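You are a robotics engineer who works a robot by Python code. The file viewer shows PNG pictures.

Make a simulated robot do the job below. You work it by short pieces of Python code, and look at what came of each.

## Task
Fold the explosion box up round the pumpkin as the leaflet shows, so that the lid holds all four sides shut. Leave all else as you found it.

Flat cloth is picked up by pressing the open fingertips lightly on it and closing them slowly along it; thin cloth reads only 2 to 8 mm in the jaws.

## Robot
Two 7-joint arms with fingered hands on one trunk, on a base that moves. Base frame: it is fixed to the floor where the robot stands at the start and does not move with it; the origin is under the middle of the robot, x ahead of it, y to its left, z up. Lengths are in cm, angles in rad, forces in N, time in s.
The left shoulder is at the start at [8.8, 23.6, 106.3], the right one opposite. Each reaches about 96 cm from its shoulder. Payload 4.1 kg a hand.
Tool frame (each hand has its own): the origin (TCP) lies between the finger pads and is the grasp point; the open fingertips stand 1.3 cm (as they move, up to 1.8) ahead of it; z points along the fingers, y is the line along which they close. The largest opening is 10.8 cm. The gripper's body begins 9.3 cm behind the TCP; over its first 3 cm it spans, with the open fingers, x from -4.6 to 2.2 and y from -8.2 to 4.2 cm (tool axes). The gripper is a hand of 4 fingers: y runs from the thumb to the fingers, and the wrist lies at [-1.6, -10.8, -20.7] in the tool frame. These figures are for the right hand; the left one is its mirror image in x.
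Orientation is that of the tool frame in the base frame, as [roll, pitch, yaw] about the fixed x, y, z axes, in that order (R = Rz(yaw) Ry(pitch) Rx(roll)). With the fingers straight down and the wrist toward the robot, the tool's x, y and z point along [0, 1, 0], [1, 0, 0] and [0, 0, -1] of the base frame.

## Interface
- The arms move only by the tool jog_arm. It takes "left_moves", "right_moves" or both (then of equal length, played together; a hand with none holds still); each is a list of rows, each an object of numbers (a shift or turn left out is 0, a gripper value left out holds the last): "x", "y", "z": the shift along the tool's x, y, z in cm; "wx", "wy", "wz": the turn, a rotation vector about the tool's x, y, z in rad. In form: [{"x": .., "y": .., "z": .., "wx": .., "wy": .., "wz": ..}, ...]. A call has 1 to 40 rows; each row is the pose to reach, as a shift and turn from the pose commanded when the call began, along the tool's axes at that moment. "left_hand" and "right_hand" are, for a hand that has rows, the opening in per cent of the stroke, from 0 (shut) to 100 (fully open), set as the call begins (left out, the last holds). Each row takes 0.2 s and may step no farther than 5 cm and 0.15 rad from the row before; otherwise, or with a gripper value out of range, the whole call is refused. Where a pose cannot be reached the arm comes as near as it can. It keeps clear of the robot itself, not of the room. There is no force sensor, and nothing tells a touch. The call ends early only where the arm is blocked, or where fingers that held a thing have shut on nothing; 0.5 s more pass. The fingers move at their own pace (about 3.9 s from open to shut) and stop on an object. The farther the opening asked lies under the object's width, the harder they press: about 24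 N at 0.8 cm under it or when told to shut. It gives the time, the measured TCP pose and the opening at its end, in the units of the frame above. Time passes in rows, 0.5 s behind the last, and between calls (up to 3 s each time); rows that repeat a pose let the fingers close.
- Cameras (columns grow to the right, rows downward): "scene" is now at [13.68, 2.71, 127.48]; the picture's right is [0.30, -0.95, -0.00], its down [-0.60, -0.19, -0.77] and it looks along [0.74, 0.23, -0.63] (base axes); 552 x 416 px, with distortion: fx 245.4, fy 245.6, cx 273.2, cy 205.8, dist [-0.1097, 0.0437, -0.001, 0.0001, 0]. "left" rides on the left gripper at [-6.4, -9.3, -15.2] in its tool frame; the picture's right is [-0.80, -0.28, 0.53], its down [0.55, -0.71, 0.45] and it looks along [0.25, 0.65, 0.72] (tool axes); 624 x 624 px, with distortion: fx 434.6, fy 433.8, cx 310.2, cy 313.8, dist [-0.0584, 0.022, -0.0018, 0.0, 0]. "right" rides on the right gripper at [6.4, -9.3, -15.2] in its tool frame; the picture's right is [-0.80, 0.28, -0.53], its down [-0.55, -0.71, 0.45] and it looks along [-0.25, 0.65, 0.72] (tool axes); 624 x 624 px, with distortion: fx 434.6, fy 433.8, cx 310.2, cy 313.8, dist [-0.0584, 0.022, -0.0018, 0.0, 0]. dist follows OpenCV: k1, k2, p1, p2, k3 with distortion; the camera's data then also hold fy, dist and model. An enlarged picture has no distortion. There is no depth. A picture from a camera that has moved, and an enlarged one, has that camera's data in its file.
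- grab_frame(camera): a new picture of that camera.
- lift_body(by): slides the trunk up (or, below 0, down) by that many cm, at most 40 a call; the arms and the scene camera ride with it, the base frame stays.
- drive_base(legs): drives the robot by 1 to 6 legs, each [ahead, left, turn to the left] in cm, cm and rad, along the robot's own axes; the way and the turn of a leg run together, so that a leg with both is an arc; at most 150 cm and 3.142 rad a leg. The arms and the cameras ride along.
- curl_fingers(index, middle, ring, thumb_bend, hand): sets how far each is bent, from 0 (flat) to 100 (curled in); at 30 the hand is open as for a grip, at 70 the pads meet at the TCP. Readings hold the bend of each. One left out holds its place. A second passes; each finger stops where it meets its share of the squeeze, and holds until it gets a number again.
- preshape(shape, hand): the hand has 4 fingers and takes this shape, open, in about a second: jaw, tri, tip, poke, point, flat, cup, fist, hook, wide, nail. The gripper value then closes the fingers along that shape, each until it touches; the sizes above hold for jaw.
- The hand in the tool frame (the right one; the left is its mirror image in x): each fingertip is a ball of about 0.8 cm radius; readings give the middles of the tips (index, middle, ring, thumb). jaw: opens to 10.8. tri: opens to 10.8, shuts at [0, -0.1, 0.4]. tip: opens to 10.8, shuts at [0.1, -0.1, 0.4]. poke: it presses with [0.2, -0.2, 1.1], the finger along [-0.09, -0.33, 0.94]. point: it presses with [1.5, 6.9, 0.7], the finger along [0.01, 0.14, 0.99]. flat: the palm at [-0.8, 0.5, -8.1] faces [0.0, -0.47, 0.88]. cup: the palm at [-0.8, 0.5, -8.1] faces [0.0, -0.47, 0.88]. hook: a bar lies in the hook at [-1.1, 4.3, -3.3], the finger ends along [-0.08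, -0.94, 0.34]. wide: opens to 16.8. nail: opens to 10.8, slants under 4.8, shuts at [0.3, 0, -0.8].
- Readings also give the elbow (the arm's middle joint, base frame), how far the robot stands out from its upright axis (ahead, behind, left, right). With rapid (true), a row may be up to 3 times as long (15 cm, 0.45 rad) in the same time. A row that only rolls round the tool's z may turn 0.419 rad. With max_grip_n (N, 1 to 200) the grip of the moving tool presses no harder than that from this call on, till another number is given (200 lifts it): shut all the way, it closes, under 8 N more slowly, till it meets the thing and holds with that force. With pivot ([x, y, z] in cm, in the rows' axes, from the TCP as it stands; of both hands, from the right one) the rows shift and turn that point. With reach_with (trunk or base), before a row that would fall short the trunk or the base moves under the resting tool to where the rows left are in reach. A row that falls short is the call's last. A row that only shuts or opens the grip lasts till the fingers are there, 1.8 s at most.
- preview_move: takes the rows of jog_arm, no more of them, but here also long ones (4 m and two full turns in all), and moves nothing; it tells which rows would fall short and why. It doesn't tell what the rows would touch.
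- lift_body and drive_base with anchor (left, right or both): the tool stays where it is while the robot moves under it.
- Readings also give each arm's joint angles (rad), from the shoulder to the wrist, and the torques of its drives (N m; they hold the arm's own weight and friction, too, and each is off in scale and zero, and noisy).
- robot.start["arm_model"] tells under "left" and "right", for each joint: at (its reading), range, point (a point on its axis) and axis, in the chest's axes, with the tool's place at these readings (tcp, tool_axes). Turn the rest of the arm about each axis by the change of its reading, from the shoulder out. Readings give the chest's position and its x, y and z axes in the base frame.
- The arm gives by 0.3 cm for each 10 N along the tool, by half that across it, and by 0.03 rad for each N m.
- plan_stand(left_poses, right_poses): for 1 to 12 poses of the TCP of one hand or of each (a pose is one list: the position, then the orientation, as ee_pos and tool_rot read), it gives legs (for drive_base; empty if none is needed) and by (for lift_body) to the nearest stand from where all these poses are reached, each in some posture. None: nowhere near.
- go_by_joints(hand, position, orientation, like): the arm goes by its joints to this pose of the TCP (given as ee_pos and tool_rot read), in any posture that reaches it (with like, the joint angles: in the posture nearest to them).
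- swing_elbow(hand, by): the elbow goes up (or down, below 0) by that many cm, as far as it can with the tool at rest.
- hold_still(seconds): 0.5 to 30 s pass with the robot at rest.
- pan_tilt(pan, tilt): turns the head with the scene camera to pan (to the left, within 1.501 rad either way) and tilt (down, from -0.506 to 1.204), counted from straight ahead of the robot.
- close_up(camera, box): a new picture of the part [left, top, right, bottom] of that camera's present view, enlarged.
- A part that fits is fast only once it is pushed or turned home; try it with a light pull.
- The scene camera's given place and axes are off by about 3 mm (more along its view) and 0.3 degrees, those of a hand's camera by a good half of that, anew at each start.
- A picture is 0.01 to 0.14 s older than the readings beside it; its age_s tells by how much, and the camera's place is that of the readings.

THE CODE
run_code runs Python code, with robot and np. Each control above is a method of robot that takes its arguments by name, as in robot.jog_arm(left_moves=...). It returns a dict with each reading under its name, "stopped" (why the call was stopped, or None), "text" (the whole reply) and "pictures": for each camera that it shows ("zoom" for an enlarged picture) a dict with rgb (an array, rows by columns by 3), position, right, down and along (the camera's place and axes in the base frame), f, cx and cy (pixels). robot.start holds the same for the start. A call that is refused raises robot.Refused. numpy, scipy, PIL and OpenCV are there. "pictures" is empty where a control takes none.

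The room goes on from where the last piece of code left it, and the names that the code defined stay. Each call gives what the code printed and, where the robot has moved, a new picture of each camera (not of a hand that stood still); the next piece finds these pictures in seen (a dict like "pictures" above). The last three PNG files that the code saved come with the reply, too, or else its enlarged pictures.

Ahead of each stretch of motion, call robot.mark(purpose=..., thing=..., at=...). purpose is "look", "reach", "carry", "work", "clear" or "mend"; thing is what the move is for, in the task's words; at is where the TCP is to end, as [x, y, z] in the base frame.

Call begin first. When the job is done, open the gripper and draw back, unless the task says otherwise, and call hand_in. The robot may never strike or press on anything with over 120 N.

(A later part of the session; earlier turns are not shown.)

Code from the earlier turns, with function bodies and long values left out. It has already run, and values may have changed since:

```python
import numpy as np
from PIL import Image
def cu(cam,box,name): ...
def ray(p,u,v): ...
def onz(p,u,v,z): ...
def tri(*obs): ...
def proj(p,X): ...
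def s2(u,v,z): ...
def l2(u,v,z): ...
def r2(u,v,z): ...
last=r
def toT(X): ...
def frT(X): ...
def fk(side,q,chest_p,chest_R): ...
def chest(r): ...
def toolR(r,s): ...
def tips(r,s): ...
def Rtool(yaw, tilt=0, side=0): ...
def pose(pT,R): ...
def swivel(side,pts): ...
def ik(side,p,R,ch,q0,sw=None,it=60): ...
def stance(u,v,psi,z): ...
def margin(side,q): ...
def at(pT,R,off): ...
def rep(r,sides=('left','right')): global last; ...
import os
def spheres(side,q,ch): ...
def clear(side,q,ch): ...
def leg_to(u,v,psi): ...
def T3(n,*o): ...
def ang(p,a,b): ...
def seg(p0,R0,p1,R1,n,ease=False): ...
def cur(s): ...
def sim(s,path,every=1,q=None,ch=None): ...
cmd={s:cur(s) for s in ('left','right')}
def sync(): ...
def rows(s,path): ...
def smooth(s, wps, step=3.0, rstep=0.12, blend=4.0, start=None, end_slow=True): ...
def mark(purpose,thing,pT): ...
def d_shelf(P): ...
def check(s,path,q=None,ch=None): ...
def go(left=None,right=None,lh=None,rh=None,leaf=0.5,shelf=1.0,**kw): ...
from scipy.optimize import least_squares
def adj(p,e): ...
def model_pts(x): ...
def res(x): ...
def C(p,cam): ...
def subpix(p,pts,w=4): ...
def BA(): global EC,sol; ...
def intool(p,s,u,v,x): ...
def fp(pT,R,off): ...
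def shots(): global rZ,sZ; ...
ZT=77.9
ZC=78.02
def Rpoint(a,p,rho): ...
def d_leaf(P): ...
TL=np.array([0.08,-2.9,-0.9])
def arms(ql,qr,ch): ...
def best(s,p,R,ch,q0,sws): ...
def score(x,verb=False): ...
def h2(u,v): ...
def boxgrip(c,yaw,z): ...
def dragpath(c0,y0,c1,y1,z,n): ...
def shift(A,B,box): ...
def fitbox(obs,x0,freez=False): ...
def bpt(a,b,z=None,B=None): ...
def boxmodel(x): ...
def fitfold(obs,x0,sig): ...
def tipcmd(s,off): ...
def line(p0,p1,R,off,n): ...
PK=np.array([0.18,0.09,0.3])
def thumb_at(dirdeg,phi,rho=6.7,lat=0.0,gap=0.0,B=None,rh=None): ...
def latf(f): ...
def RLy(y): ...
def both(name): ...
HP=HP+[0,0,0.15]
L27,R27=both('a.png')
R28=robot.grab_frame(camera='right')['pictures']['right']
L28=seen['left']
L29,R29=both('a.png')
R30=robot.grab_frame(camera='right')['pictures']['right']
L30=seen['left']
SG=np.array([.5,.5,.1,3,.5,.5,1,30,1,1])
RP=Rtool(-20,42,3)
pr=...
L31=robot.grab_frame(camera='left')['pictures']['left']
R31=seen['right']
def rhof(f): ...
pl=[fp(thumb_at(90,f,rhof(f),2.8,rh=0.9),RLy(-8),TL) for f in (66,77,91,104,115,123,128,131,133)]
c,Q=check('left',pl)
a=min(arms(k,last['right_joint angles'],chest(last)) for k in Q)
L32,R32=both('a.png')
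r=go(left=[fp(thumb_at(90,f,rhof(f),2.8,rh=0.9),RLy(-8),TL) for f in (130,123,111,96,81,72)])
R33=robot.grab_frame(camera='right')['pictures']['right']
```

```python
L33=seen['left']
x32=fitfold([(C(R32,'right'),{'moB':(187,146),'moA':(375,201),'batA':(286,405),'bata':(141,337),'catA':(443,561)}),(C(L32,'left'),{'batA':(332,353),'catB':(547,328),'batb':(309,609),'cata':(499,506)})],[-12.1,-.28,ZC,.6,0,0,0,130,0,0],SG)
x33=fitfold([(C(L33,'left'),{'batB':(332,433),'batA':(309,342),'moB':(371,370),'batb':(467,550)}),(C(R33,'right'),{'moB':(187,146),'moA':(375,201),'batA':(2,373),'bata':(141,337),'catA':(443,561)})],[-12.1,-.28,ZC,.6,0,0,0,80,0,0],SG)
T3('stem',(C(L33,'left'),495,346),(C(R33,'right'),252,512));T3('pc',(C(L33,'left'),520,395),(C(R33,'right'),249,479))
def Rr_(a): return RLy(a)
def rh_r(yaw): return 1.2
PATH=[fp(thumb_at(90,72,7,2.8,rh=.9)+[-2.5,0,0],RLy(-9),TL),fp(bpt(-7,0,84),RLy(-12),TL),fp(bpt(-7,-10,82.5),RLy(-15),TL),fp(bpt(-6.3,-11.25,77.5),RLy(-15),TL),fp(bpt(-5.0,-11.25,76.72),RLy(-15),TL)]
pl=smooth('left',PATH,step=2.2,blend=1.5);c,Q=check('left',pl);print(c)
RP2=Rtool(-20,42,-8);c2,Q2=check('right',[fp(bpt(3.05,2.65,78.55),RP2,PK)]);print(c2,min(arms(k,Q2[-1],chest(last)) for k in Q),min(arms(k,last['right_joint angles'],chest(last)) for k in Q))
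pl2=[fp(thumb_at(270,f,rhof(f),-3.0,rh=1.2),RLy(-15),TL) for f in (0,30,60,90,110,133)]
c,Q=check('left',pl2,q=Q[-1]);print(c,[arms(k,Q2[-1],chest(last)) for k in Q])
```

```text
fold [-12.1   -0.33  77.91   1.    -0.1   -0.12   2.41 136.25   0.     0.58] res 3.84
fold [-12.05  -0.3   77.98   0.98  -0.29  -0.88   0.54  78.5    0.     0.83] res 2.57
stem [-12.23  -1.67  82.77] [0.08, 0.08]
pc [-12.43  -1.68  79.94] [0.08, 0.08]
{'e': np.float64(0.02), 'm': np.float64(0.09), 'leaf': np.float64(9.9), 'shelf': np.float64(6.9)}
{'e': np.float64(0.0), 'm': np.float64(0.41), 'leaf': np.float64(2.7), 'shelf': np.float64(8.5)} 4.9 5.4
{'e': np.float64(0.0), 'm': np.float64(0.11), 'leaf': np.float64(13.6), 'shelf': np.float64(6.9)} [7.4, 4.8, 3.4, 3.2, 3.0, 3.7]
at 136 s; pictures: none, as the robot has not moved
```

```python
BX=np.array([-12.08,-0.31,1.0])
HP=tipcmd('right',PK)
pr=[fp(HP+[0,0,0.45],RP,PK),fp(HP+[0.35,0.1,1.15],Rtool(-20,42,2),PK),fp(bpt(3.7,-1.5,79.9),Rtool(-20,42,0),PK),fp(bpt(3.8,0,79.9),Rtool(-20,42,-3),PK),fp(bpt(3.6,1.6,79.9),Rtool(-20,42,-6),PK),fp(bpt(3.3,2.4,79.6),RP2,PK),fp(bpt(3.15,2.6,79.25),RP2,PK),fp(bpt(3.1,2.6,78.85),RP2,PK),fp(bpt(3.1,2.6,78.52),RP2,PK)]
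mark('reach','right side of the box',toT(pl[-1][0]))
r=go(left=pl,right=pr,shelf=2.5);print(toT(tips(last,'right'))[0],toT(tips(last,'left'))[3],clear('right',last['right_joint angles'],chest(last)),clear('left',last['left_joint angles'],chest(last)))
```

```text
check left {'e': 0.02, 'm': 0.09, 'leaf': 9.9, 'shelf': 6.9}
check right {'e': 0.01, 'm': 0.18, 'leaf': 2.8, 'shelf': 4.2}
Traceback (most recent call last):
  File "code75", line 5, in <module>
    r=go(left=pl,right=pr,shelf=2.5);print(toT(tips(last,'right'))[0],toT(tips(last,'left'))[3],clear('right',last['right_joint angles'],chest(last)),clear('left',last['left_joint angles'],chest(last)))
  File "code29", line 18, in go
    assert 'every row is in reach' in t,t
           ^^^^^^^^^^^^^^^^^^^^^^^^^^^^
AssertionError: left hand would fall short: row 11, 12, 13, 14, 15 (row 11: the arm would meet the robot's body; short by 1.8 cm and 0.0 rad; the last pose is in reach with the trunk moved by -5.0 cm; with reach_with the robot looks for a place from which the rows are in reach)
left fingertips at the last pose, as now bent (base frame): [[79.5, -3.2, 80.9], [79.2, -1.6, 81.4], [77.3, -0.8, 81.8], [80.0, -2.7, 76.6]]
right fingertips at the last pose, as now bent (base frame): [[72.2, 11.4, 78.5], [75.2, 13.0, 82.9], [76.4, 11.9, 84.0], [74.0, 14.0, 82.2]]
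at 136 s; pictures: scene
```

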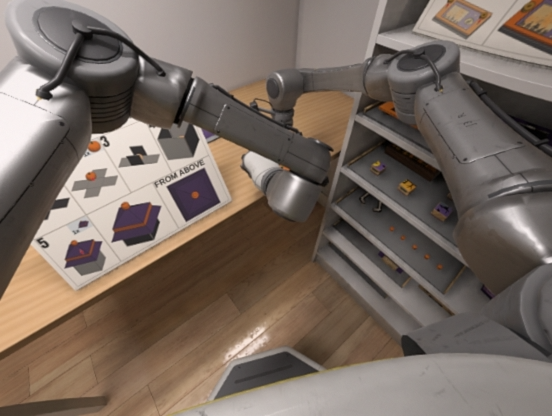

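```python
def pathR(yaw,side,tilt=-30):
    R=Rtool(yaw,tilt,side);Rm=Rtool((yaw-8)/2,(tilt-30)/2,(side-6)/2)
    P_=[fp(thumb_at(90,72,7,2.8,rh=.9)+[-2.5,0,0],RLy(-10),TL),fp(bpt(-6.5,0,84),Rm,TL),fp(bpt(-6.2,-10,82.5),R,TL),fp(bpt(-5.8,-11.25,77.7),R,TL),fp(bpt(-5.0,-11.25,76.72),R,TL)]
    return smooth('left',P_,step=2.2,blend=1.2),R
for yaw,side,tilt in ((-15,-18,-30),(-22,-10,-30),(-22,-18,-26),(-28,-10,-28),(-20,-25,-28)):
    p_,R=pathR(yaw,side,tilt);p2_=[fp(thumb_at(270,f,rhof(f),-3.0,rh=1.2),R,TL) for f in (0,30,60,90,110,133)]
    c,Q=check('left',p_+p2_);print(yaw,side,tilt,{k:float(v) for k,v in c.items()},round(min(k[1] for k in Q),2),min(arms(k,Q2[-1],chest(last)) for k in Q),robot.preview_move(left_moves=rows('left',p_+p2_[:2]))['text'][:110])
```

```text
-15 -18 -30 {'e': 0.01, 'm': 0.17, 'leaf': 9.8, 'shelf': 9.0} -0.23 3.1 every row is in reach
left fingertips at the last pose, as now bent (base frame): [[79.6, -0.6, 84.6], [79.3, 
-22 -10 -30 {'e': 0.01, 'm': 0.18, 'leaf': 9.9, 'shelf': 9.2} -0.22 3.0 every row is in reach
left fingertips at the last pose, as now bent (base frame): [[80.0, -0.9, 84.7], [79.9, 
-22 -18 -26 {'e': 0.01, 'm': 0.25, 'leaf': 9.9, 'shelf': 10.7} -0.15 2.0 every row is in reach
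left fingertips at the last pose, as now bent (base frame): [[79.9, -0.3, 84.7], [79.8, 
-28 -10 -28 {'e': 0.01, 'm': 0.24, 'leaf': 9.9, 'shelf': 10.3} -0.17 2.5 every row is in reach
left fingertips at the last pose, as now bent (base frame): [[80.1, -0.8, 84.7], [80.2, 
-20 -25 -28 {'e': 0.01, 'm': 0.17, 'leaf': 9.8, 'shelf': 11.5} -0.14 2.2 every row is in reach
left fingertips at the last pose, as now bent (base frame): [[79.5, 0.0, 84.5], [79.3, 1
at 136 s; pictures: scene
```

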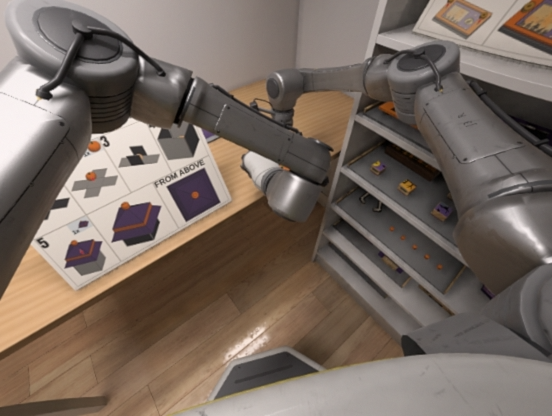

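```python
pl,RR0=pathR(-20,-13)
mark('reach','right side of the box',toT(pl[-1][0]))
r=go(left=pl,right=pr,shelf=2.5);print(toT(tips(last,'right'))[0],toT(tips(last,'left'))[3],clear('right',last['right_joint angles'],chest(last)),clear('left',last['left_joint angles'],chest(last)))
```

```text
check left {'e': 0.01, 'm': 0.18, 'leaf': 9.8, 'shelf': 9.3}
check right {'e': 0.01, 'm': 0.18, 'leaf': 2.8, 'shelf': 4.2}
t 140.6 stopped None
left tcpT [-14.15 -12.66  77.04] y [ 0.85 -0.19  0.49] z [ 0.4  -0.35 -0.85] w 2.82 elbT [-22.9  27.2 104.6] q [1.515, -0.178, -1.557, 1.004, -2.833, 1.354, -1.096]
right tcpT [-8.93  2.16 79.1 ] y [ 0.67 -0.34 -0.66] z [-0.66  0.14 -0.74] w 0.02 elbT [-32.5  -7.1 115.2] q [1.609, 0.585, -1.918, 1.002, -1.175, 1.272, -2.576]
   left err [-0.07 -0.07 -0.35] rot [0.002, 0.002, -0.001] tips [[-0.41, -1.51, -4.94], [0.93, -0.37, -5.06], [2.67, -0.79, -6.05], [0.13, -2.98, -0.94]] tq [21.89, 5.45, 7.35, -0.42, -0.76, 0.38, -0.1]
   right err [ 0.01 -0.    0.27] rot [0.0, 0.007, 0.001] tips [[0.39, -0.2, 0.3], [-1.0, -0.42, -5.06], [-2.7, -0.78, -5.9], [0.59, -0.31, -4.53]] tq [28.09, 8.12, 4.12, -4.3, 0.22, -0.36, 0.04]
[-9.13  2.64 78.96] [-17.03 -11.65  76.36] (3.0, 8.2) (16.4, 9.3)
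at 141 s; pictures: scene, right, left
```

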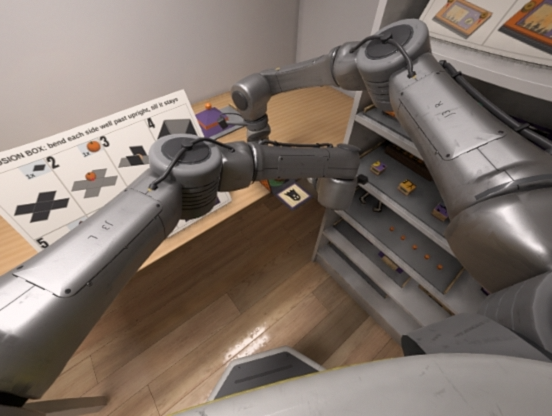

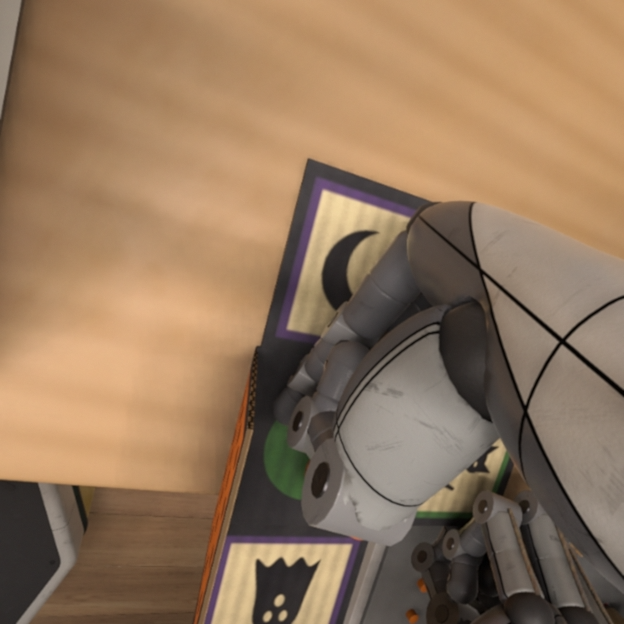

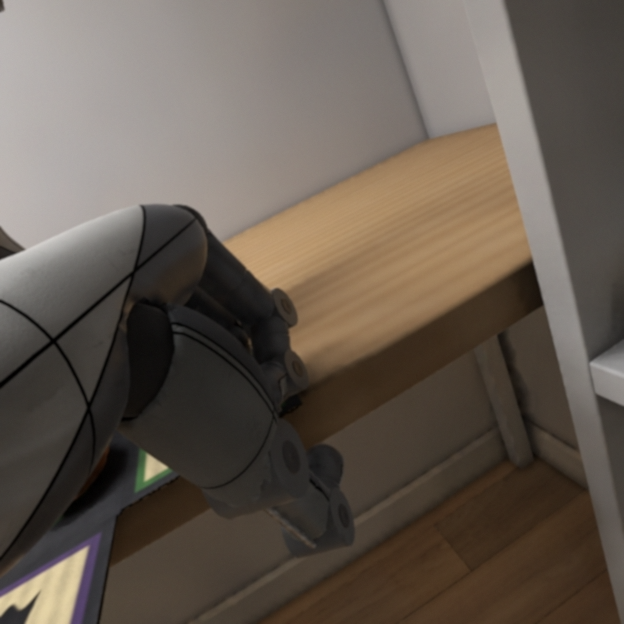

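```python
L34,R34=seen['left'],seen['right']
M=boxmodel(np.r_[BX[:2],ZC,BX[2],0,0,0,79,0,0])
print(proj(C(L34,'left'),frT([M['catA'],M['cata']])),proj(C(R34,'right'),frT([M['moB'],M['batA'],M['bata']])))
print(toT(onz(C(L34,'left'),303,404,ZC)),M['catA'])
def RRf(f): return Rtool(np.interp(f,[25,100],[-20,-8]),-30,np.interp(f,[25,110],[-13,-4]))
def rpose(f,gap=0,lat=None): return fp(thumb_at(270,f,rhof(f),-(np.interp(f,[14,28],[3.55,3.0]) if lat is None else lat),gap=gap,rh=1.1),RRf(f),TL)
pl=[rpose(0,0.2,4.5),rpose(0,0.15,3.9),rpose(0,0.05,3.6)]+[rpose(f) for f in (3,8,14,21,29,38,47,56,64,70)]
c,Q=check('left',pl);a=min(arms(k,last['right_joint angles'],chest(last)) for k in Q);print(a);assert a>2
mark('work','right side of the box',toT(rpose(135)[0]))
r=go(left=pl);print(toT(tips(last,'left'))[3])
R35=robot.grab_frame(camera='right')['pictures']['right'];Image.fromarray(R35['rgb']).save('b.png')
```

```text
[[317.   405.47]
 [126.34 518.35]] [[310.04 178.39]
 [265.65 456.95]
 [259.83 366.36]]
[-15.36 -12.26  78.02] [-15.98 -12.68  78.02]
4.6
check left {'e': 0.02, 'm': 0.03, 'leaf': 15.9, 'shelf': 9.2}
t 143.7 stopped None
left tcpT [-12.3   -8.54  84.76] y [ 0.86 -0.12  0.5 ] z [ 0.46 -0.23 -0.86] w 2.86 elbT [-20.3  28.  110.4] q [1.649, -0.073, -1.51, 1.15, -2.676, 1.559, -1.161]
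   left err [-0.25  0.17 -0.06] rot [-0.004, 0.002, 0.001] tips [[-0.41, -1.51, -4.94], [0.93, -0.37, -5.06], [2.67, -0.79, -6.05], [0.13, -2.98, -0.94]] tq [22.72, 8.17, 7.39, -1.15, -0.72, 0.62, -0.09]
[-15.27  -7.84  84.06]
at 144 s; pictures: scene, left, b.png
```

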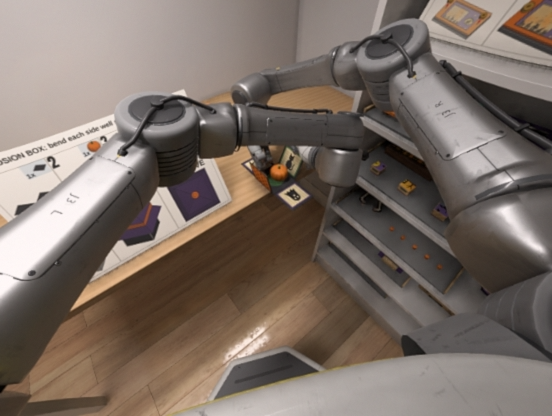

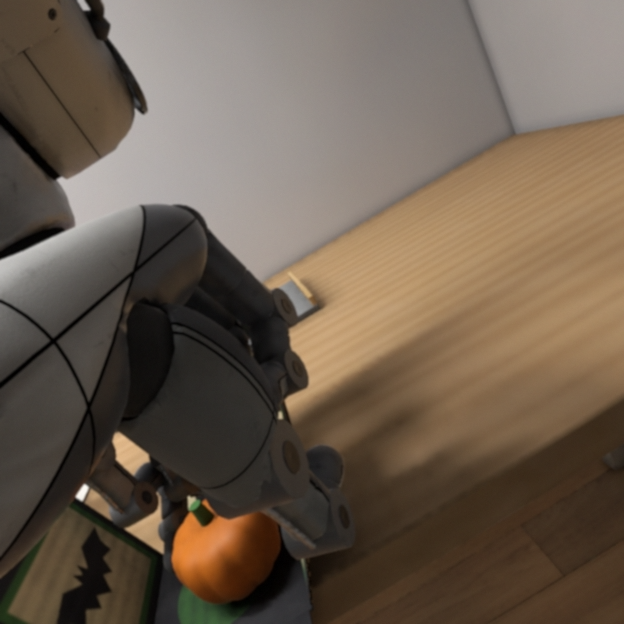

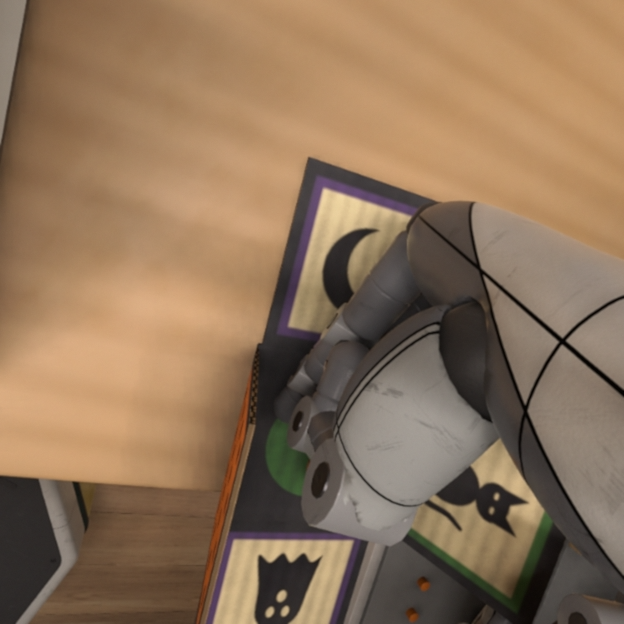

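```python
L35=seen['left']
s35=cu('scene',[230,138,322,207],'a.png');Image.fromarray(s35['rgb']).resize((1104,832),Image.BICUBIC).save('a.png')
SG=np.array([1,1,.1,3,1,1,1,30,1,30])
x35=fitfold([(C(R35,'right'),{'moB':(308,157),'batA':(253,422),'bata':(260,344),'catA':(533,630),'cata':(368,541)}),(C(L35,'left'),{'batA':(76,498),'bata':(163,556)})],[-11.6,-.28,ZC,.6,0,0,0,79,0,70],SG)
x35=fitfold([(C(R35,'right'),{'moB':(308,157),'batA':(253,422),'bata':(260,344)}),(C(L35,'left'),{'batA':(76,498),'bata':(163,556)})],[-11.6,-.28,ZC,.6,0,0,0,79,0,70],SG)
M=boxmodel(x35);print({k:(proj(C(s35,'scene'),frT(M[k]))[0]*2).round(0) for k in ('catA','catB','ghA','ghB','batA','batB')})
```

```text
fold [-11.5    0.38  78.02  -1.04  -1.83 -11.71   1.13  91.39   0.    35.5 ] res 14.01
fold [-11.14  -0.12  77.42   2.17  -2.47  -4.42   0.82  82.67   0.    70.  ] res 13.48
{'catA': array([879., 253.]), 'catB': array([645.,  74.]), 'ghA': array([758., 911.]), 'ghB': array([1008.,  718.]), 'batA': array([250., 306.]), 'batB': array([479., 511.])}
at 144 s; pictures: a.png
```

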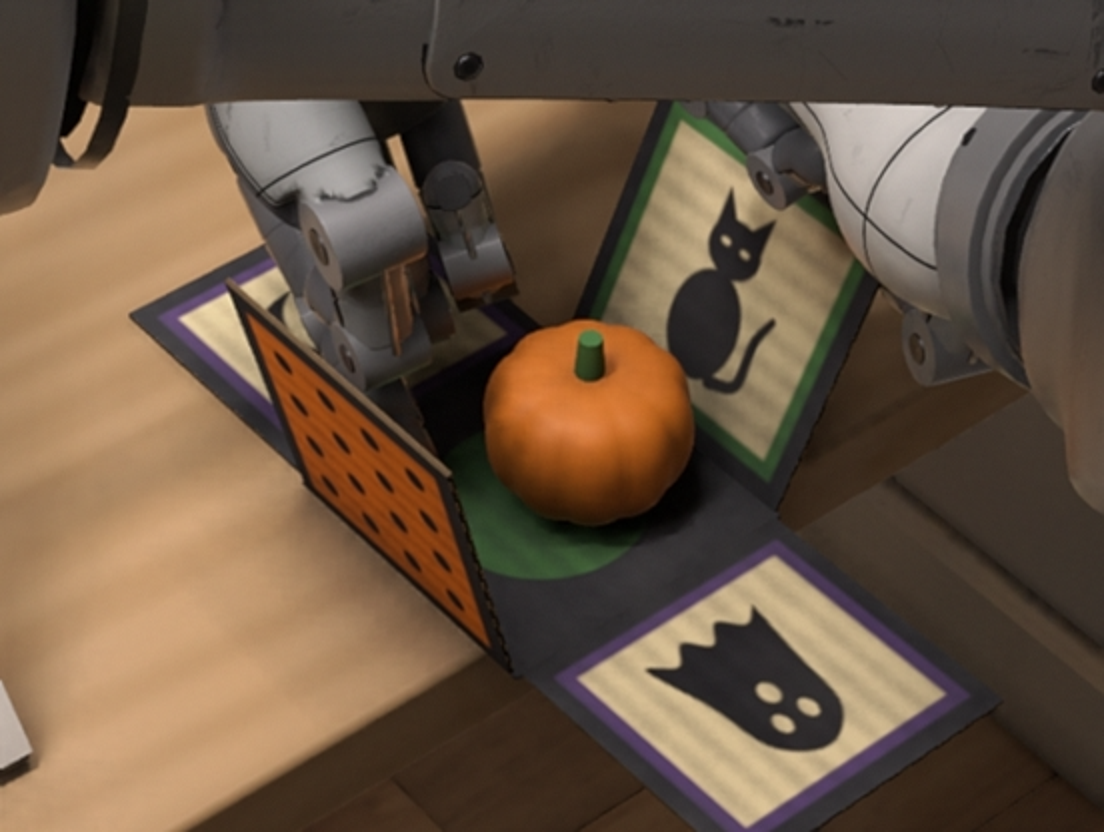

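```python
def fitfold(obs,x0,sig,verb=False):
    x0=np.array(x0,float)
    def f(x):
        M=boxmodel(x)
        return np.concatenate([((proj(p,frT([M[n] for n in d]))-np.array(list(d.values())))/p['f']*np.linalg.norm(frT([M[n] for n in d])-p['position'],axis=1)[:,None]/0.08).ravel() for p,d in obs]+[(x-x0)/sig])
    s=least_squares(f,x0);print('fold',s.x,'res cm',(np.abs(s.fun[:-10]).max()*0.08).round(2))
    if verb:
        i=0
        for p,d in obs:
            print({n:(s.fun[i+2*k:i+2*k+2]*0.08).round(2).tolist() for k,n in enumerate(d)});i+=2*len(d)
    return s.x
oS=(C(s35,'scene'),{k:h2(*v) for k,v in dict(moB=(129,315),batA=(228,280),batB=(452,474),bata=(303,484),batb=(514,674),ghB=(1001,703),cata=(779,513)).items()})
oR=(C(R35,'right'),{'moB':(308,157),'batA':(253,422),'bata':(260,344),'cata':(368,541)});oL=(C(L35,'left'),{'batA':(76,498),'bata':(163,556)})
x0=[-11.6,-.28,ZC,.6,0,0,0,79,0,70]
fitfold([oS],x0,SG,True);fitfold([oR],x0,SG,True);x35=fitfold([oS,oR,oL],x0,SG*[1,1,2,1,3,3,5,1,3,1],True)
print(toT(R35['position']),toT(R34['position']),toT(last['right_ee_pos']))
print('edge',[toT(onz(C(R35,'right'),u,v,ZT)) for u,v in [(0,475),(210,489)]])
```

```text
fold [-11.12   0.07  78.02   1.17  -0.    -0.16  -0.13  77.45   0.3   70.  ] res cm 0.12
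{'moB': [-0.03, -0.0], 'batA': [-0.01, -0.05], 'batB': [-0.02, 0.01], 'bata': [0.12, 0.03], 'batb': [-0.0, 0.0], 'ghB': [0.06, 0.03], 'cata': [-0.12, -0.02]}
fold [-11.55   0.55  78.46  -1.77   1.02  -2.76  -0.3   81.17   0.    70.  ] res cm 0.34
{'moB': [0.18, 0.22], 'batA': [0.02, -0.09], 'bata': [-0.27, 0.18], 'cata': [-0.02, -0.34]}
fold [-11.43   0.33  78.23  -0.92   0.88  -8.62   4.64  88.36   0.25  70.  ] res cm 1.0
{'moB': [0.18, -0.02], 'batA': [0.25, 0.14], 'batB': [-0.04, 0.21], 'bata': [0.2, 0.49], 'batb': [-0.19, 0.5], 'ghB': [-0.05, 0.0], 'cata': [-0.09, -0.2]}
{'moB': [0.2, 0.15], 'batA': [0.28, -0.33], 'bata': [-0.2, -0.02], 'cata': [0.36, -0.39]}
{'batA': [-1.0, -0.98], 'bata': [0.36, 0.42]}
[-2.92  9.34 95.9 ] [-2.95  9.13 95.62] [-9.09  2.34 79.31]
edge [array([-14.48,  13.29,  77.9 ]), array([-14.31,   4.88,  77.9 ])]
at 144 s; pictures: none, as the robot has not moved
```

```python
BX=np.array([-11.15,0.03,1.2])
pl=[rpose(70,0.25,3.9),rpose(72,0.2,3.3)]+[rpose(f,lat=2.9) for f in (79,88,97,104,109,112)]
c,Q=check('left',pl);a=min(arms(k,last['right_joint angles'],chest(last)) for k in Q);print(a);assert a>2
r=go(left=pl);print(toT(tips(last,'left'))[3])
def sshot(name,box=[230,138,322,207]):
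    p=cu('scene',box,name);Image.fromarray(p['rgb']).resize((1104,832),Image.BICUBIC).save(name);return p
s36=sshot('a.png')
r=go(left=[rpose(f,lat=2.9) for f in (108,96,80,65,57,55)])
s37=sshot('b.png')
```

```text
2.8
check left {'e': 0.02, 'm': 0.19, 'leaf': 15.3, 'shelf': 10.3}
t 146.2 stopped None
left tcpT [-11.19  -3.27  85.38] y [ 0.86 -0.09  0.5 ] z [ 0.49 -0.13 -0.86] w 2.82 elbT [-19.2  29.  114. ] q [1.737, 0.0, -1.618, 1.272, -2.506, 1.646, -1.08]
   left err [-0.13 -0.03  0.05] rot [-0.004, -0.001, 0.0] tips [[-0.41, -1.51, -4.94], [0.93, -0.37, -5.06], [2.67, -0.79, -6.05], [0.13, -2.98, -0.94]] tq [21.28, 9.48, 6.93, -2.03, -0.7, 0.68, -0.09]
[-14.2   -2.76  84.68]
check left {'e': 0.02, 'm': 0.25, 'leaf': 15.6, 'shelf': 10.0}
t 147.7 stopped None
left tcpT [-11.07  -9.82  83.65] y [ 0.86 -0.15  0.49] z [ 0.45 -0.27 -0.85] w 2.82 elbT [-20.7  28.  110.4] q [1.663, -0.073, -1.555, 1.103, -2.653, 1.452, -1.141]
   left err [-0.08  0.12 -0.09] rot [-0.001, 0.005, 0.004] tips [[-0.41, -1.51, -4.94], [0.93, -0.37, -5.06], [2.67, -0.79, -6.05], [0.13, -2.98, -0.94]] tq [22.49, 8.5, 7.49, -1.03, -0.84, 0.41, 0.01]
at 148 s; pictures: scene, left, a.png, b.png
```

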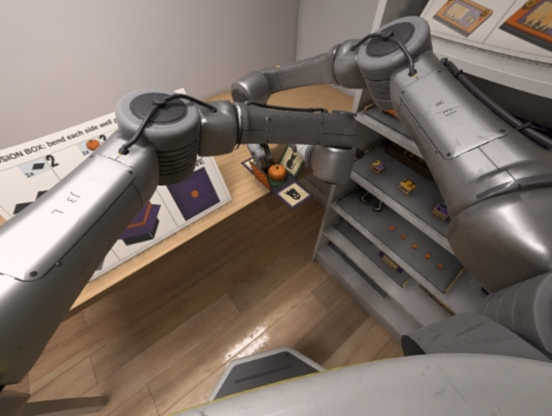

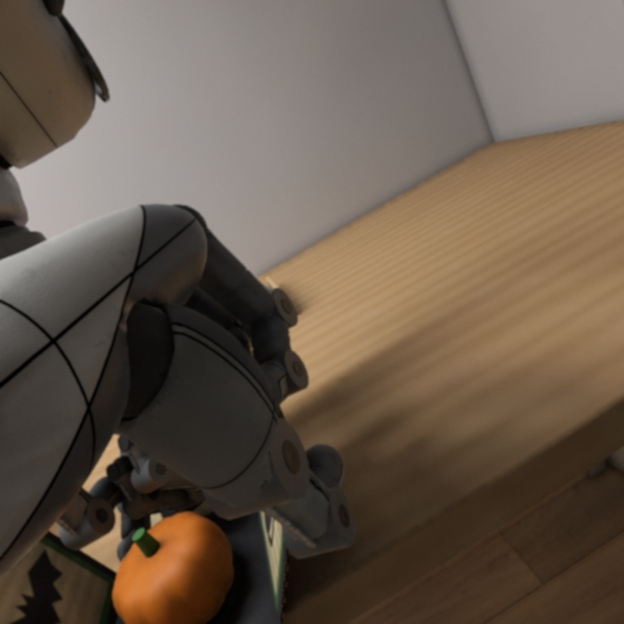

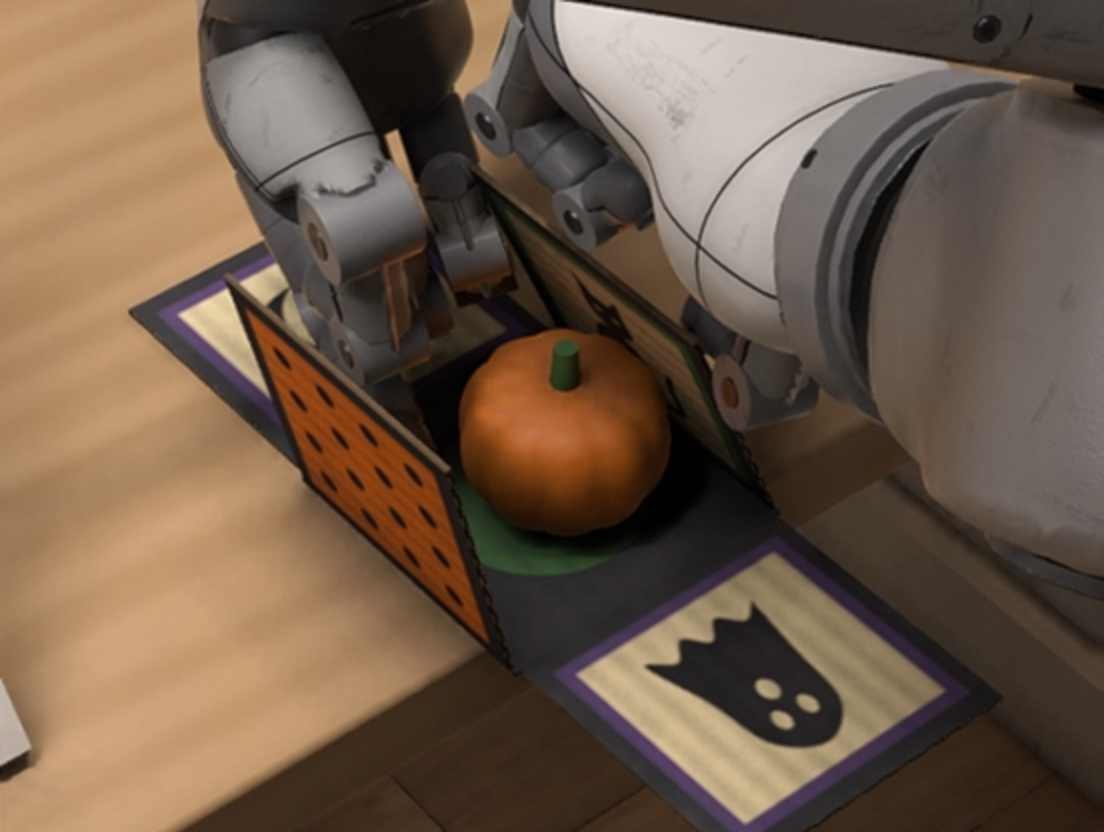

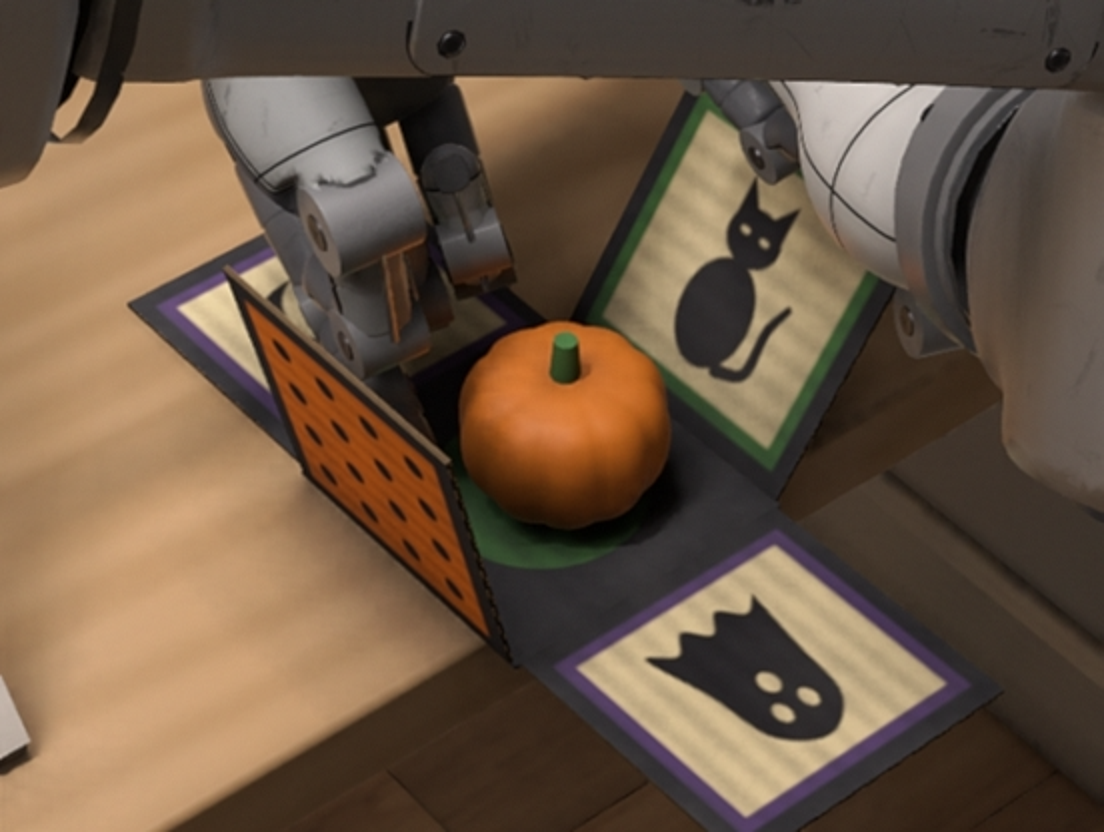

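```python
def oS_(p,**k): return (C(p,'scene'),{n:h2(*v) for n,v in k.items()})
x36=fitfold([oS_(s36,moB=(128,311),batA=(227,275),batB=(450,470),bata=(303,480),batb=(513,671),ghB=(1001,699),cata=(778,511),catB=(473,168),catA=(700,345))],[-11.1,0,ZC,1,0,0,0,78,0,112],SG,True)
HP=tipcmd('right',PK)
def repress(a,b,R1):
    HP=tipcmd('right',PK);R0=cmd['right'][1]
    up=[fp(HP+[0,0,dz],R0,PK) for dz in (0.35,0.9,1.5)]
    mid=smooth('right',[fp(bpt(a+0.25,b,80.0),R1,PK)],step=1.6,start=up[-1]) if np.linalg.norm((bpt(a,b)-HP)[:2])>2 else [fp((bpt(a,b,80.1)+HP+[0,0,1.6])/2,R1,PK),fp(bpt(a+0.1,b,79.9),R1,PK)]
    return up+mid+[fp(bpt(a,b,z),R1,PK) for z in (79.35,78.9,78.52)]
pr=repress(3.35,2.7,Rtool(-20,43,-7))
mark('mend','base of the box',toT(pr[-1][0]))
r=go(right=pr,shelf=2.5);print(toT(tips(last,'right'))[0])
s38=sshot('a.png')
```

```text
fold [-11.13   0.07  77.99   1.16  -0.07   0.6   -0.13  76.5    0.84 113.22] res cm 0.12
{'moB': [-0.01, -0.01], 'batA': [-0.01, -0.02], 'batB': [0.01, 0.02], 'bata': [0.12, 0.03], 'batb': [0.02, -0.01], 'ghB': [0.07, 0.07], 'cata': [-0.09, 0.02], 'catB': [-0.06, -0.11], 'catA': [-0.05, -0.01]}
check right {'e': 0.02, 'm': 0.35, 'leaf': 2.4, 'shelf': 8.6}
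t 149.8 stopped None
right tcpT [-7.75  2.56 79.34] y [ 0.66 -0.33 -0.67] z [-0.67  0.15 -0.73] w 0.02 elbT [-32.1  -6.  114.5] q [1.6, 0.553, -1.902, 0.923, -1.148, 1.306, -2.623]
   right err [ 0.03 -0.06  0.52] rot [-0.003, 0.006, 0.0] tips [[0.26, -0.05, 0.3], [-1.0, -0.42, -5.06], [-2.7, -0.76, -6.05], [0.59, -0.31, -4.53]] tq [26.79, 7.58, 3.98, -2.66, 0.58, -0.35, 0.09]
[-7.89  2.86 79.12]
at 150 s; pictures: scene, right, a.png
```

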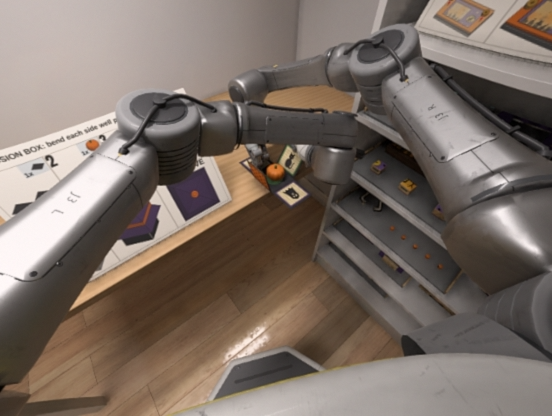

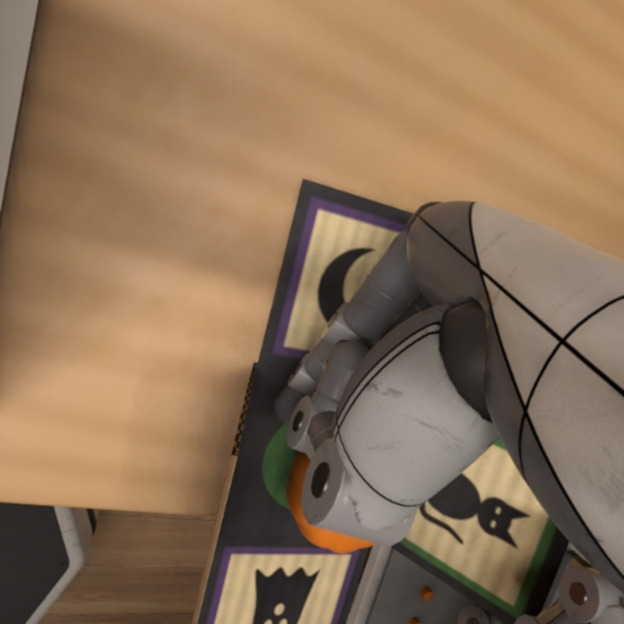

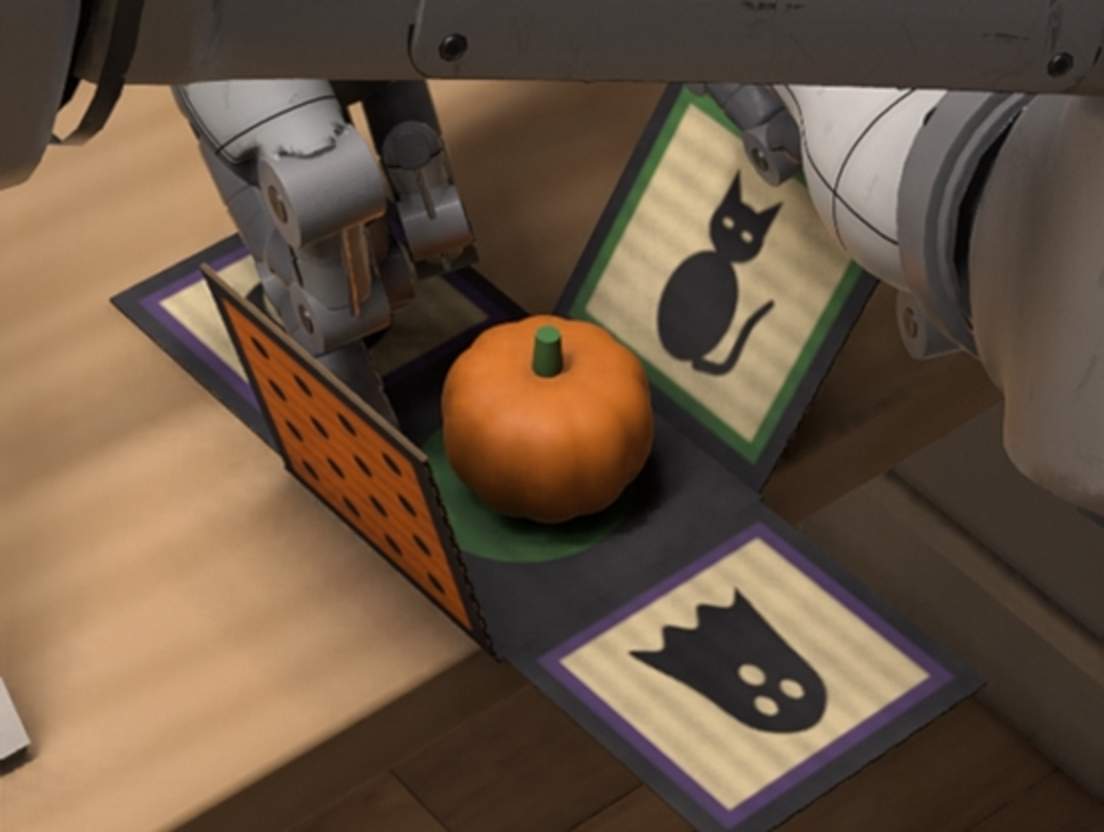

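```python
R38=seen['right']
SG2=np.array([1,1,.05,3,.2,.2,1,30,1,30])
o=oS_(s38,moB=(109,300),batA=(203,263),batB=(427,459),bata=(286,468),batb=(498,661),ghB=(986,683),cata=(760,495),catb=(551,316))
x38=fitfold([o],[-11.1,0,ZC,1,0,0,0,78,0,57],SG2,True)
x38b=fitfold([o,(C(R38,'right'),{'moB':(303,179),'batA':(235,455),'bata':(257,363)})],[-11.1,0,ZC,1,0,0,0,78,0,57],SG2,True)
for f in (52,56,60,64):
    x=x38.copy();x[9]=f;M=boxmodel(x);a,b=proj(C(s38,'scene'),frT([M['cata'],M['catA']]))*2;print(f,a,b,'x at y=290',a[0]+(b[0]-a[0])*(290-a[1])/(b[1]-a[1]))
print('pumpkin',toT(onz(C(s38,'scene'),*h2(548,419),79.9)),toT(onz(C(s38,'scene'),*h2(548,333),82.75)))
```

```text
fold [-10.62   0.24  78.03   1.42  -0.05  -0.1   -0.39  76.23   0.44  57.  ] res cm 0.16
{'moB': [0.02, -0.03], 'batA': [-0.0, -0.0], 'batB': [0.0, 0.0], 'bata': [0.11, -0.01], 'batb': [-0.02, -0.12], 'ghB': [0.05, 0.04], 'cata': [-0.04, -0.03], 'catb': [-0.1, 0.16]}
fold [-10.6    0.23  78.03   1.48  -0.1   -0.09  -0.54  76.17   0.37  57.  ] res cm 0.15
{'moB': [0.01, -0.02], 'batA': [-0.0, -0.0], 'batB': [0.01, 0.01], 'bata': [0.11, -0.01], 'batb': [-0.02, -0.12], 'ghB': [0.05, 0.03], 'cata': [-0.05, -0.04], 'catb': [-0.11, 0.15]}
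{'moB': [0.04, -0.02], 'batA': [0.01, -0.06], 'bata': [-0.06, 0.1]}
52 [757.79 493.34] [926.7  213.35] x at y=290 880.456742114585
56 [757.79 493.34] [914.69 210.53] x at y=290 870.6038015000329
60 [757.79 493.34] [901.73 209.14] x at y=290 860.7758269471051
64 [757.79 493.34] [887.87 209.2 ] x at y=290 850.8765060759617
pumpkin [-10.77  -0.41  79.9 ] [-10.76  -0.38  82.75]
at 150 s; pictures: none, as the robot has not moved
```

```python
BX=np.array([-10.62,0.23,1.45])
def inbox(P,B=None):
    B=BX if B is None else B;t=np.deg2rad(B[2]);d=np.atleast_2d(P)-[B[0],B[1],ZC]
    return d@np.array([[np.cos(t),-np.sin(t),0],[np.sin(t),np.cos(t),0],[0,0,1]])
L38=robot.grab_frame(camera='left')['pictures']['left']
t,R=cur('right')
parts={'idx':[0.26,-0.05,0.3],'ringtip':[-2.7,-0.76,-6.05],'ringDIP':[-2.75,-0.3,-4.0],'midtip':[-1,-0.42,-5.06],'midDIP':[-1,0.6,-3.2],'IP':[0.45,-2.7,-3.4],'MCP':[0.2,-4.9,-5.7]}
c=T3('ring DIP cap',(C(s38,'scene'),*h2(405,238)),(C(L38,'left'),158,473))
print(R.T@(frT(c)-t))
for Rn in (R,Rtool(-10,46,-10)):
    tn=t+R@PK-Rn@PK
    print({k:inbox(toT(tn+Rn@np.array(v)))[0].round(1).tolist() for k,v in parts.items()})
pr=[fp(tipcmd('right',PK)+[0,0,0.08*a],Rtool(-20+10*a,43+3*a,-7-3*a),PK) for a in (0.2,0.6,0.9,1)];print(check('right',pr)[0])
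cu('left',[40,420,244,624],'a.png')
```

```text
ring DIP cap [-5.23 -0.24 81.69] [0.28, 0.28]
[-2.02  1.   -3.82]
{'idx': [2.8, 2.6, 1.1], 'ringtip': [5.5, -1.0, 6.6], 'ringDIP': [4.4, -0.9, 4.8], 'midtip': [5.6, 0.6, 5.4], 'midDIP': [5.1, 0.6, 3.4], 'IP': [3.6, 3.0, 5.6], 'MCP': [3.6, 3.2, 8.8]}
{'idx': [2.8, 2.6, 1.1], 'ringtip': [6.4, -0.3, 6.5], 'ringDIP': [5.2, -0.4, 4.7], 'midtip': [6.2, 1.3, 5.3], 'midDIP': [5.5, 1.1, 3.3], 'IP': [3.8, 3.3, 5.5], 'MCP': [4.0, 3.6, 8.7]}
{'e': np.float64(0.02), 'm': np.float64(0.2), 'leaf': np.float64(0.7), 'shelf': np.float64(9.9)}
at 150 s; pictures: a.png
```

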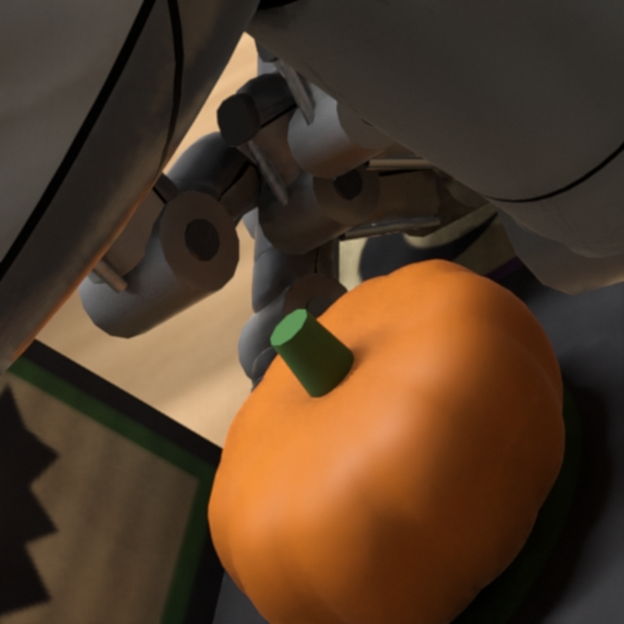

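```python
l38=cu('left',[40,420,244,624],'a.png');os.remove('a.png')
for n,a,b in (('ring DIP',(437,226),(335,130)),('ring DIP left',(408,238),(298,142)),('mid nail',(385,205),(243,118)),('thumb IP',(345,308),(160,262))):
    X,e=tri((C(s38,'scene'),*h2(*a)),(C(l38,'left'),*b));print(n,inbox(toT(X))[0],e,R.T@(X-t))
```

```text
ring DIP [ 4.36 -0.83  4.84] [0.1, 0.1] [-2.73 -0.38 -4.04]
ring DIP left [ 4.54 -0.05  4.86] [0.02, 0.02] [-1.95 -0.54 -4.04]
mid nail [4.76 0.45 5.87] [0.14, 0.14] [-1.53 -1.25 -4.84]
thumb IP [3.62 2.63 4.71] [0.04, 0.04] [ 0.2  -1.97 -2.87]
at 150 s; pictures: 273_zoom.png
```

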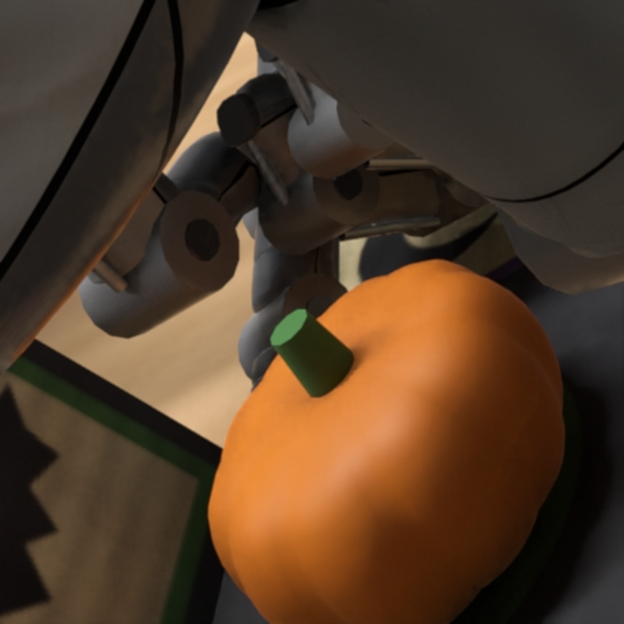

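```python
pr=repress(5.8,1.2,Rtool(-20,42,-1))
mark('work','right side of the box',toT(rpose(137)[0]))
r=go(right=pr,left=[rpose(f,lat=2.9) for f in (53,51)],shelf=2.5);print(inbox(toT(tips(last,'right'))[0]))
R39=robot.grab_frame(camera='right')['pictures']['right']
M=boxmodel(np.r_[BX[:2],ZC,BX[2],0,0,0,77,0,56]);pp=proj(C(R39,'right'),frT(M['moB']))[0];cc=subpix(R39,[pp],9)[0]
d=toT(onz(C(R39,'right'),*cc,ZC))-M['moB'];print(pp,cc,d)
s39=sshot('c.png')
assert np.linalg.norm(d)<0.35
pl=[rpose(f,lat=2.8) for f in (57,70,84,98,109,117,123,128,132,135,137)]
c,Q=check('left',pl);a=min(arms(k,last['right_joint angles'],chest(last)) for k in Q);print(a);assert a>2
r=go(left=pl);print(inbox(toT(tips(last,'left'))[3]))
r=robot.hold_still(seconds=4);print(r['t'],r['left_joint torques'])
s40=sshot('a.png');L40=robot.grab_frame(camera='left')['pictures']['left'];R40=robot.grab_frame(camera='right')['pictures']['right']
r=go(left=[rpose(f,lat=2.9) for f in (134,127,115,99,82,72,68)])
s41=sshot('b.png')
```

```text
check left {'e': 0.02, 'm': 0.2, 'leaf': 16.5, 'shelf': 10.1}
check right {'e': 0.01, 'm': 0.21, 'leaf': 2.5, 'shelf': 9.3}
t 153.2 stopped None
left tcpT [-10.64 -10.16  83.59] y [ 0.86 -0.15  0.49] z [ 0.44 -0.28 -0.85] w 2.82 elbT [-20.6  28.  110.2] q [1.658, -0.07, -1.56, 1.101, -2.665, 1.431, -1.131]
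right tcpT [-4.75  1.28 78.96] y [ 0.7  -0.27 -0.67] z [-0.63  0.22 -0.75] w 0.02 elbT [-31.7  -5.9 112. ] q [1.539, 0.531, -1.84, 0.763, -1.098, 1.3, -2.77]
   left err [-0.22 -0.05  0.2 ] rot [-0.002, 0.001, 0.002] tips [[-0.41, -1.51, -4.94], [0.93, -0.37, -5.06], [2.67, -0.79, -6.05], [0.13, -2.98, -0.94]] tq [22.75, 8.09, 7.13, -1.24, -0.8, 0.4, -0.06]
   right err [ 0.04 -0.09  0.15] rot [-0.003, 0.005, -0.001] tips [[0.23, -0.29, 0.19], [-0.85, -0.37, -5.07], [-2.7, -0.76, -6.05], [0.59, -0.31, -4.53]] tq [30.58, 10.66, 4.44, -4.05, 0.35, -0.09, -0.09]
[[5.66 1.24 0.99]]
[260.   233.86] [256.36 242.32] [-0.38  0.06  0.  ]
Traceback (most recent call last):
  File "code86", line 8, in <module>
    assert np.linalg.norm(d)<0.35
           ^^^^^^^^^^^^^^^^^^^^^^
AssertionError
at 153 s; pictures: scene, right, left, c.png
```

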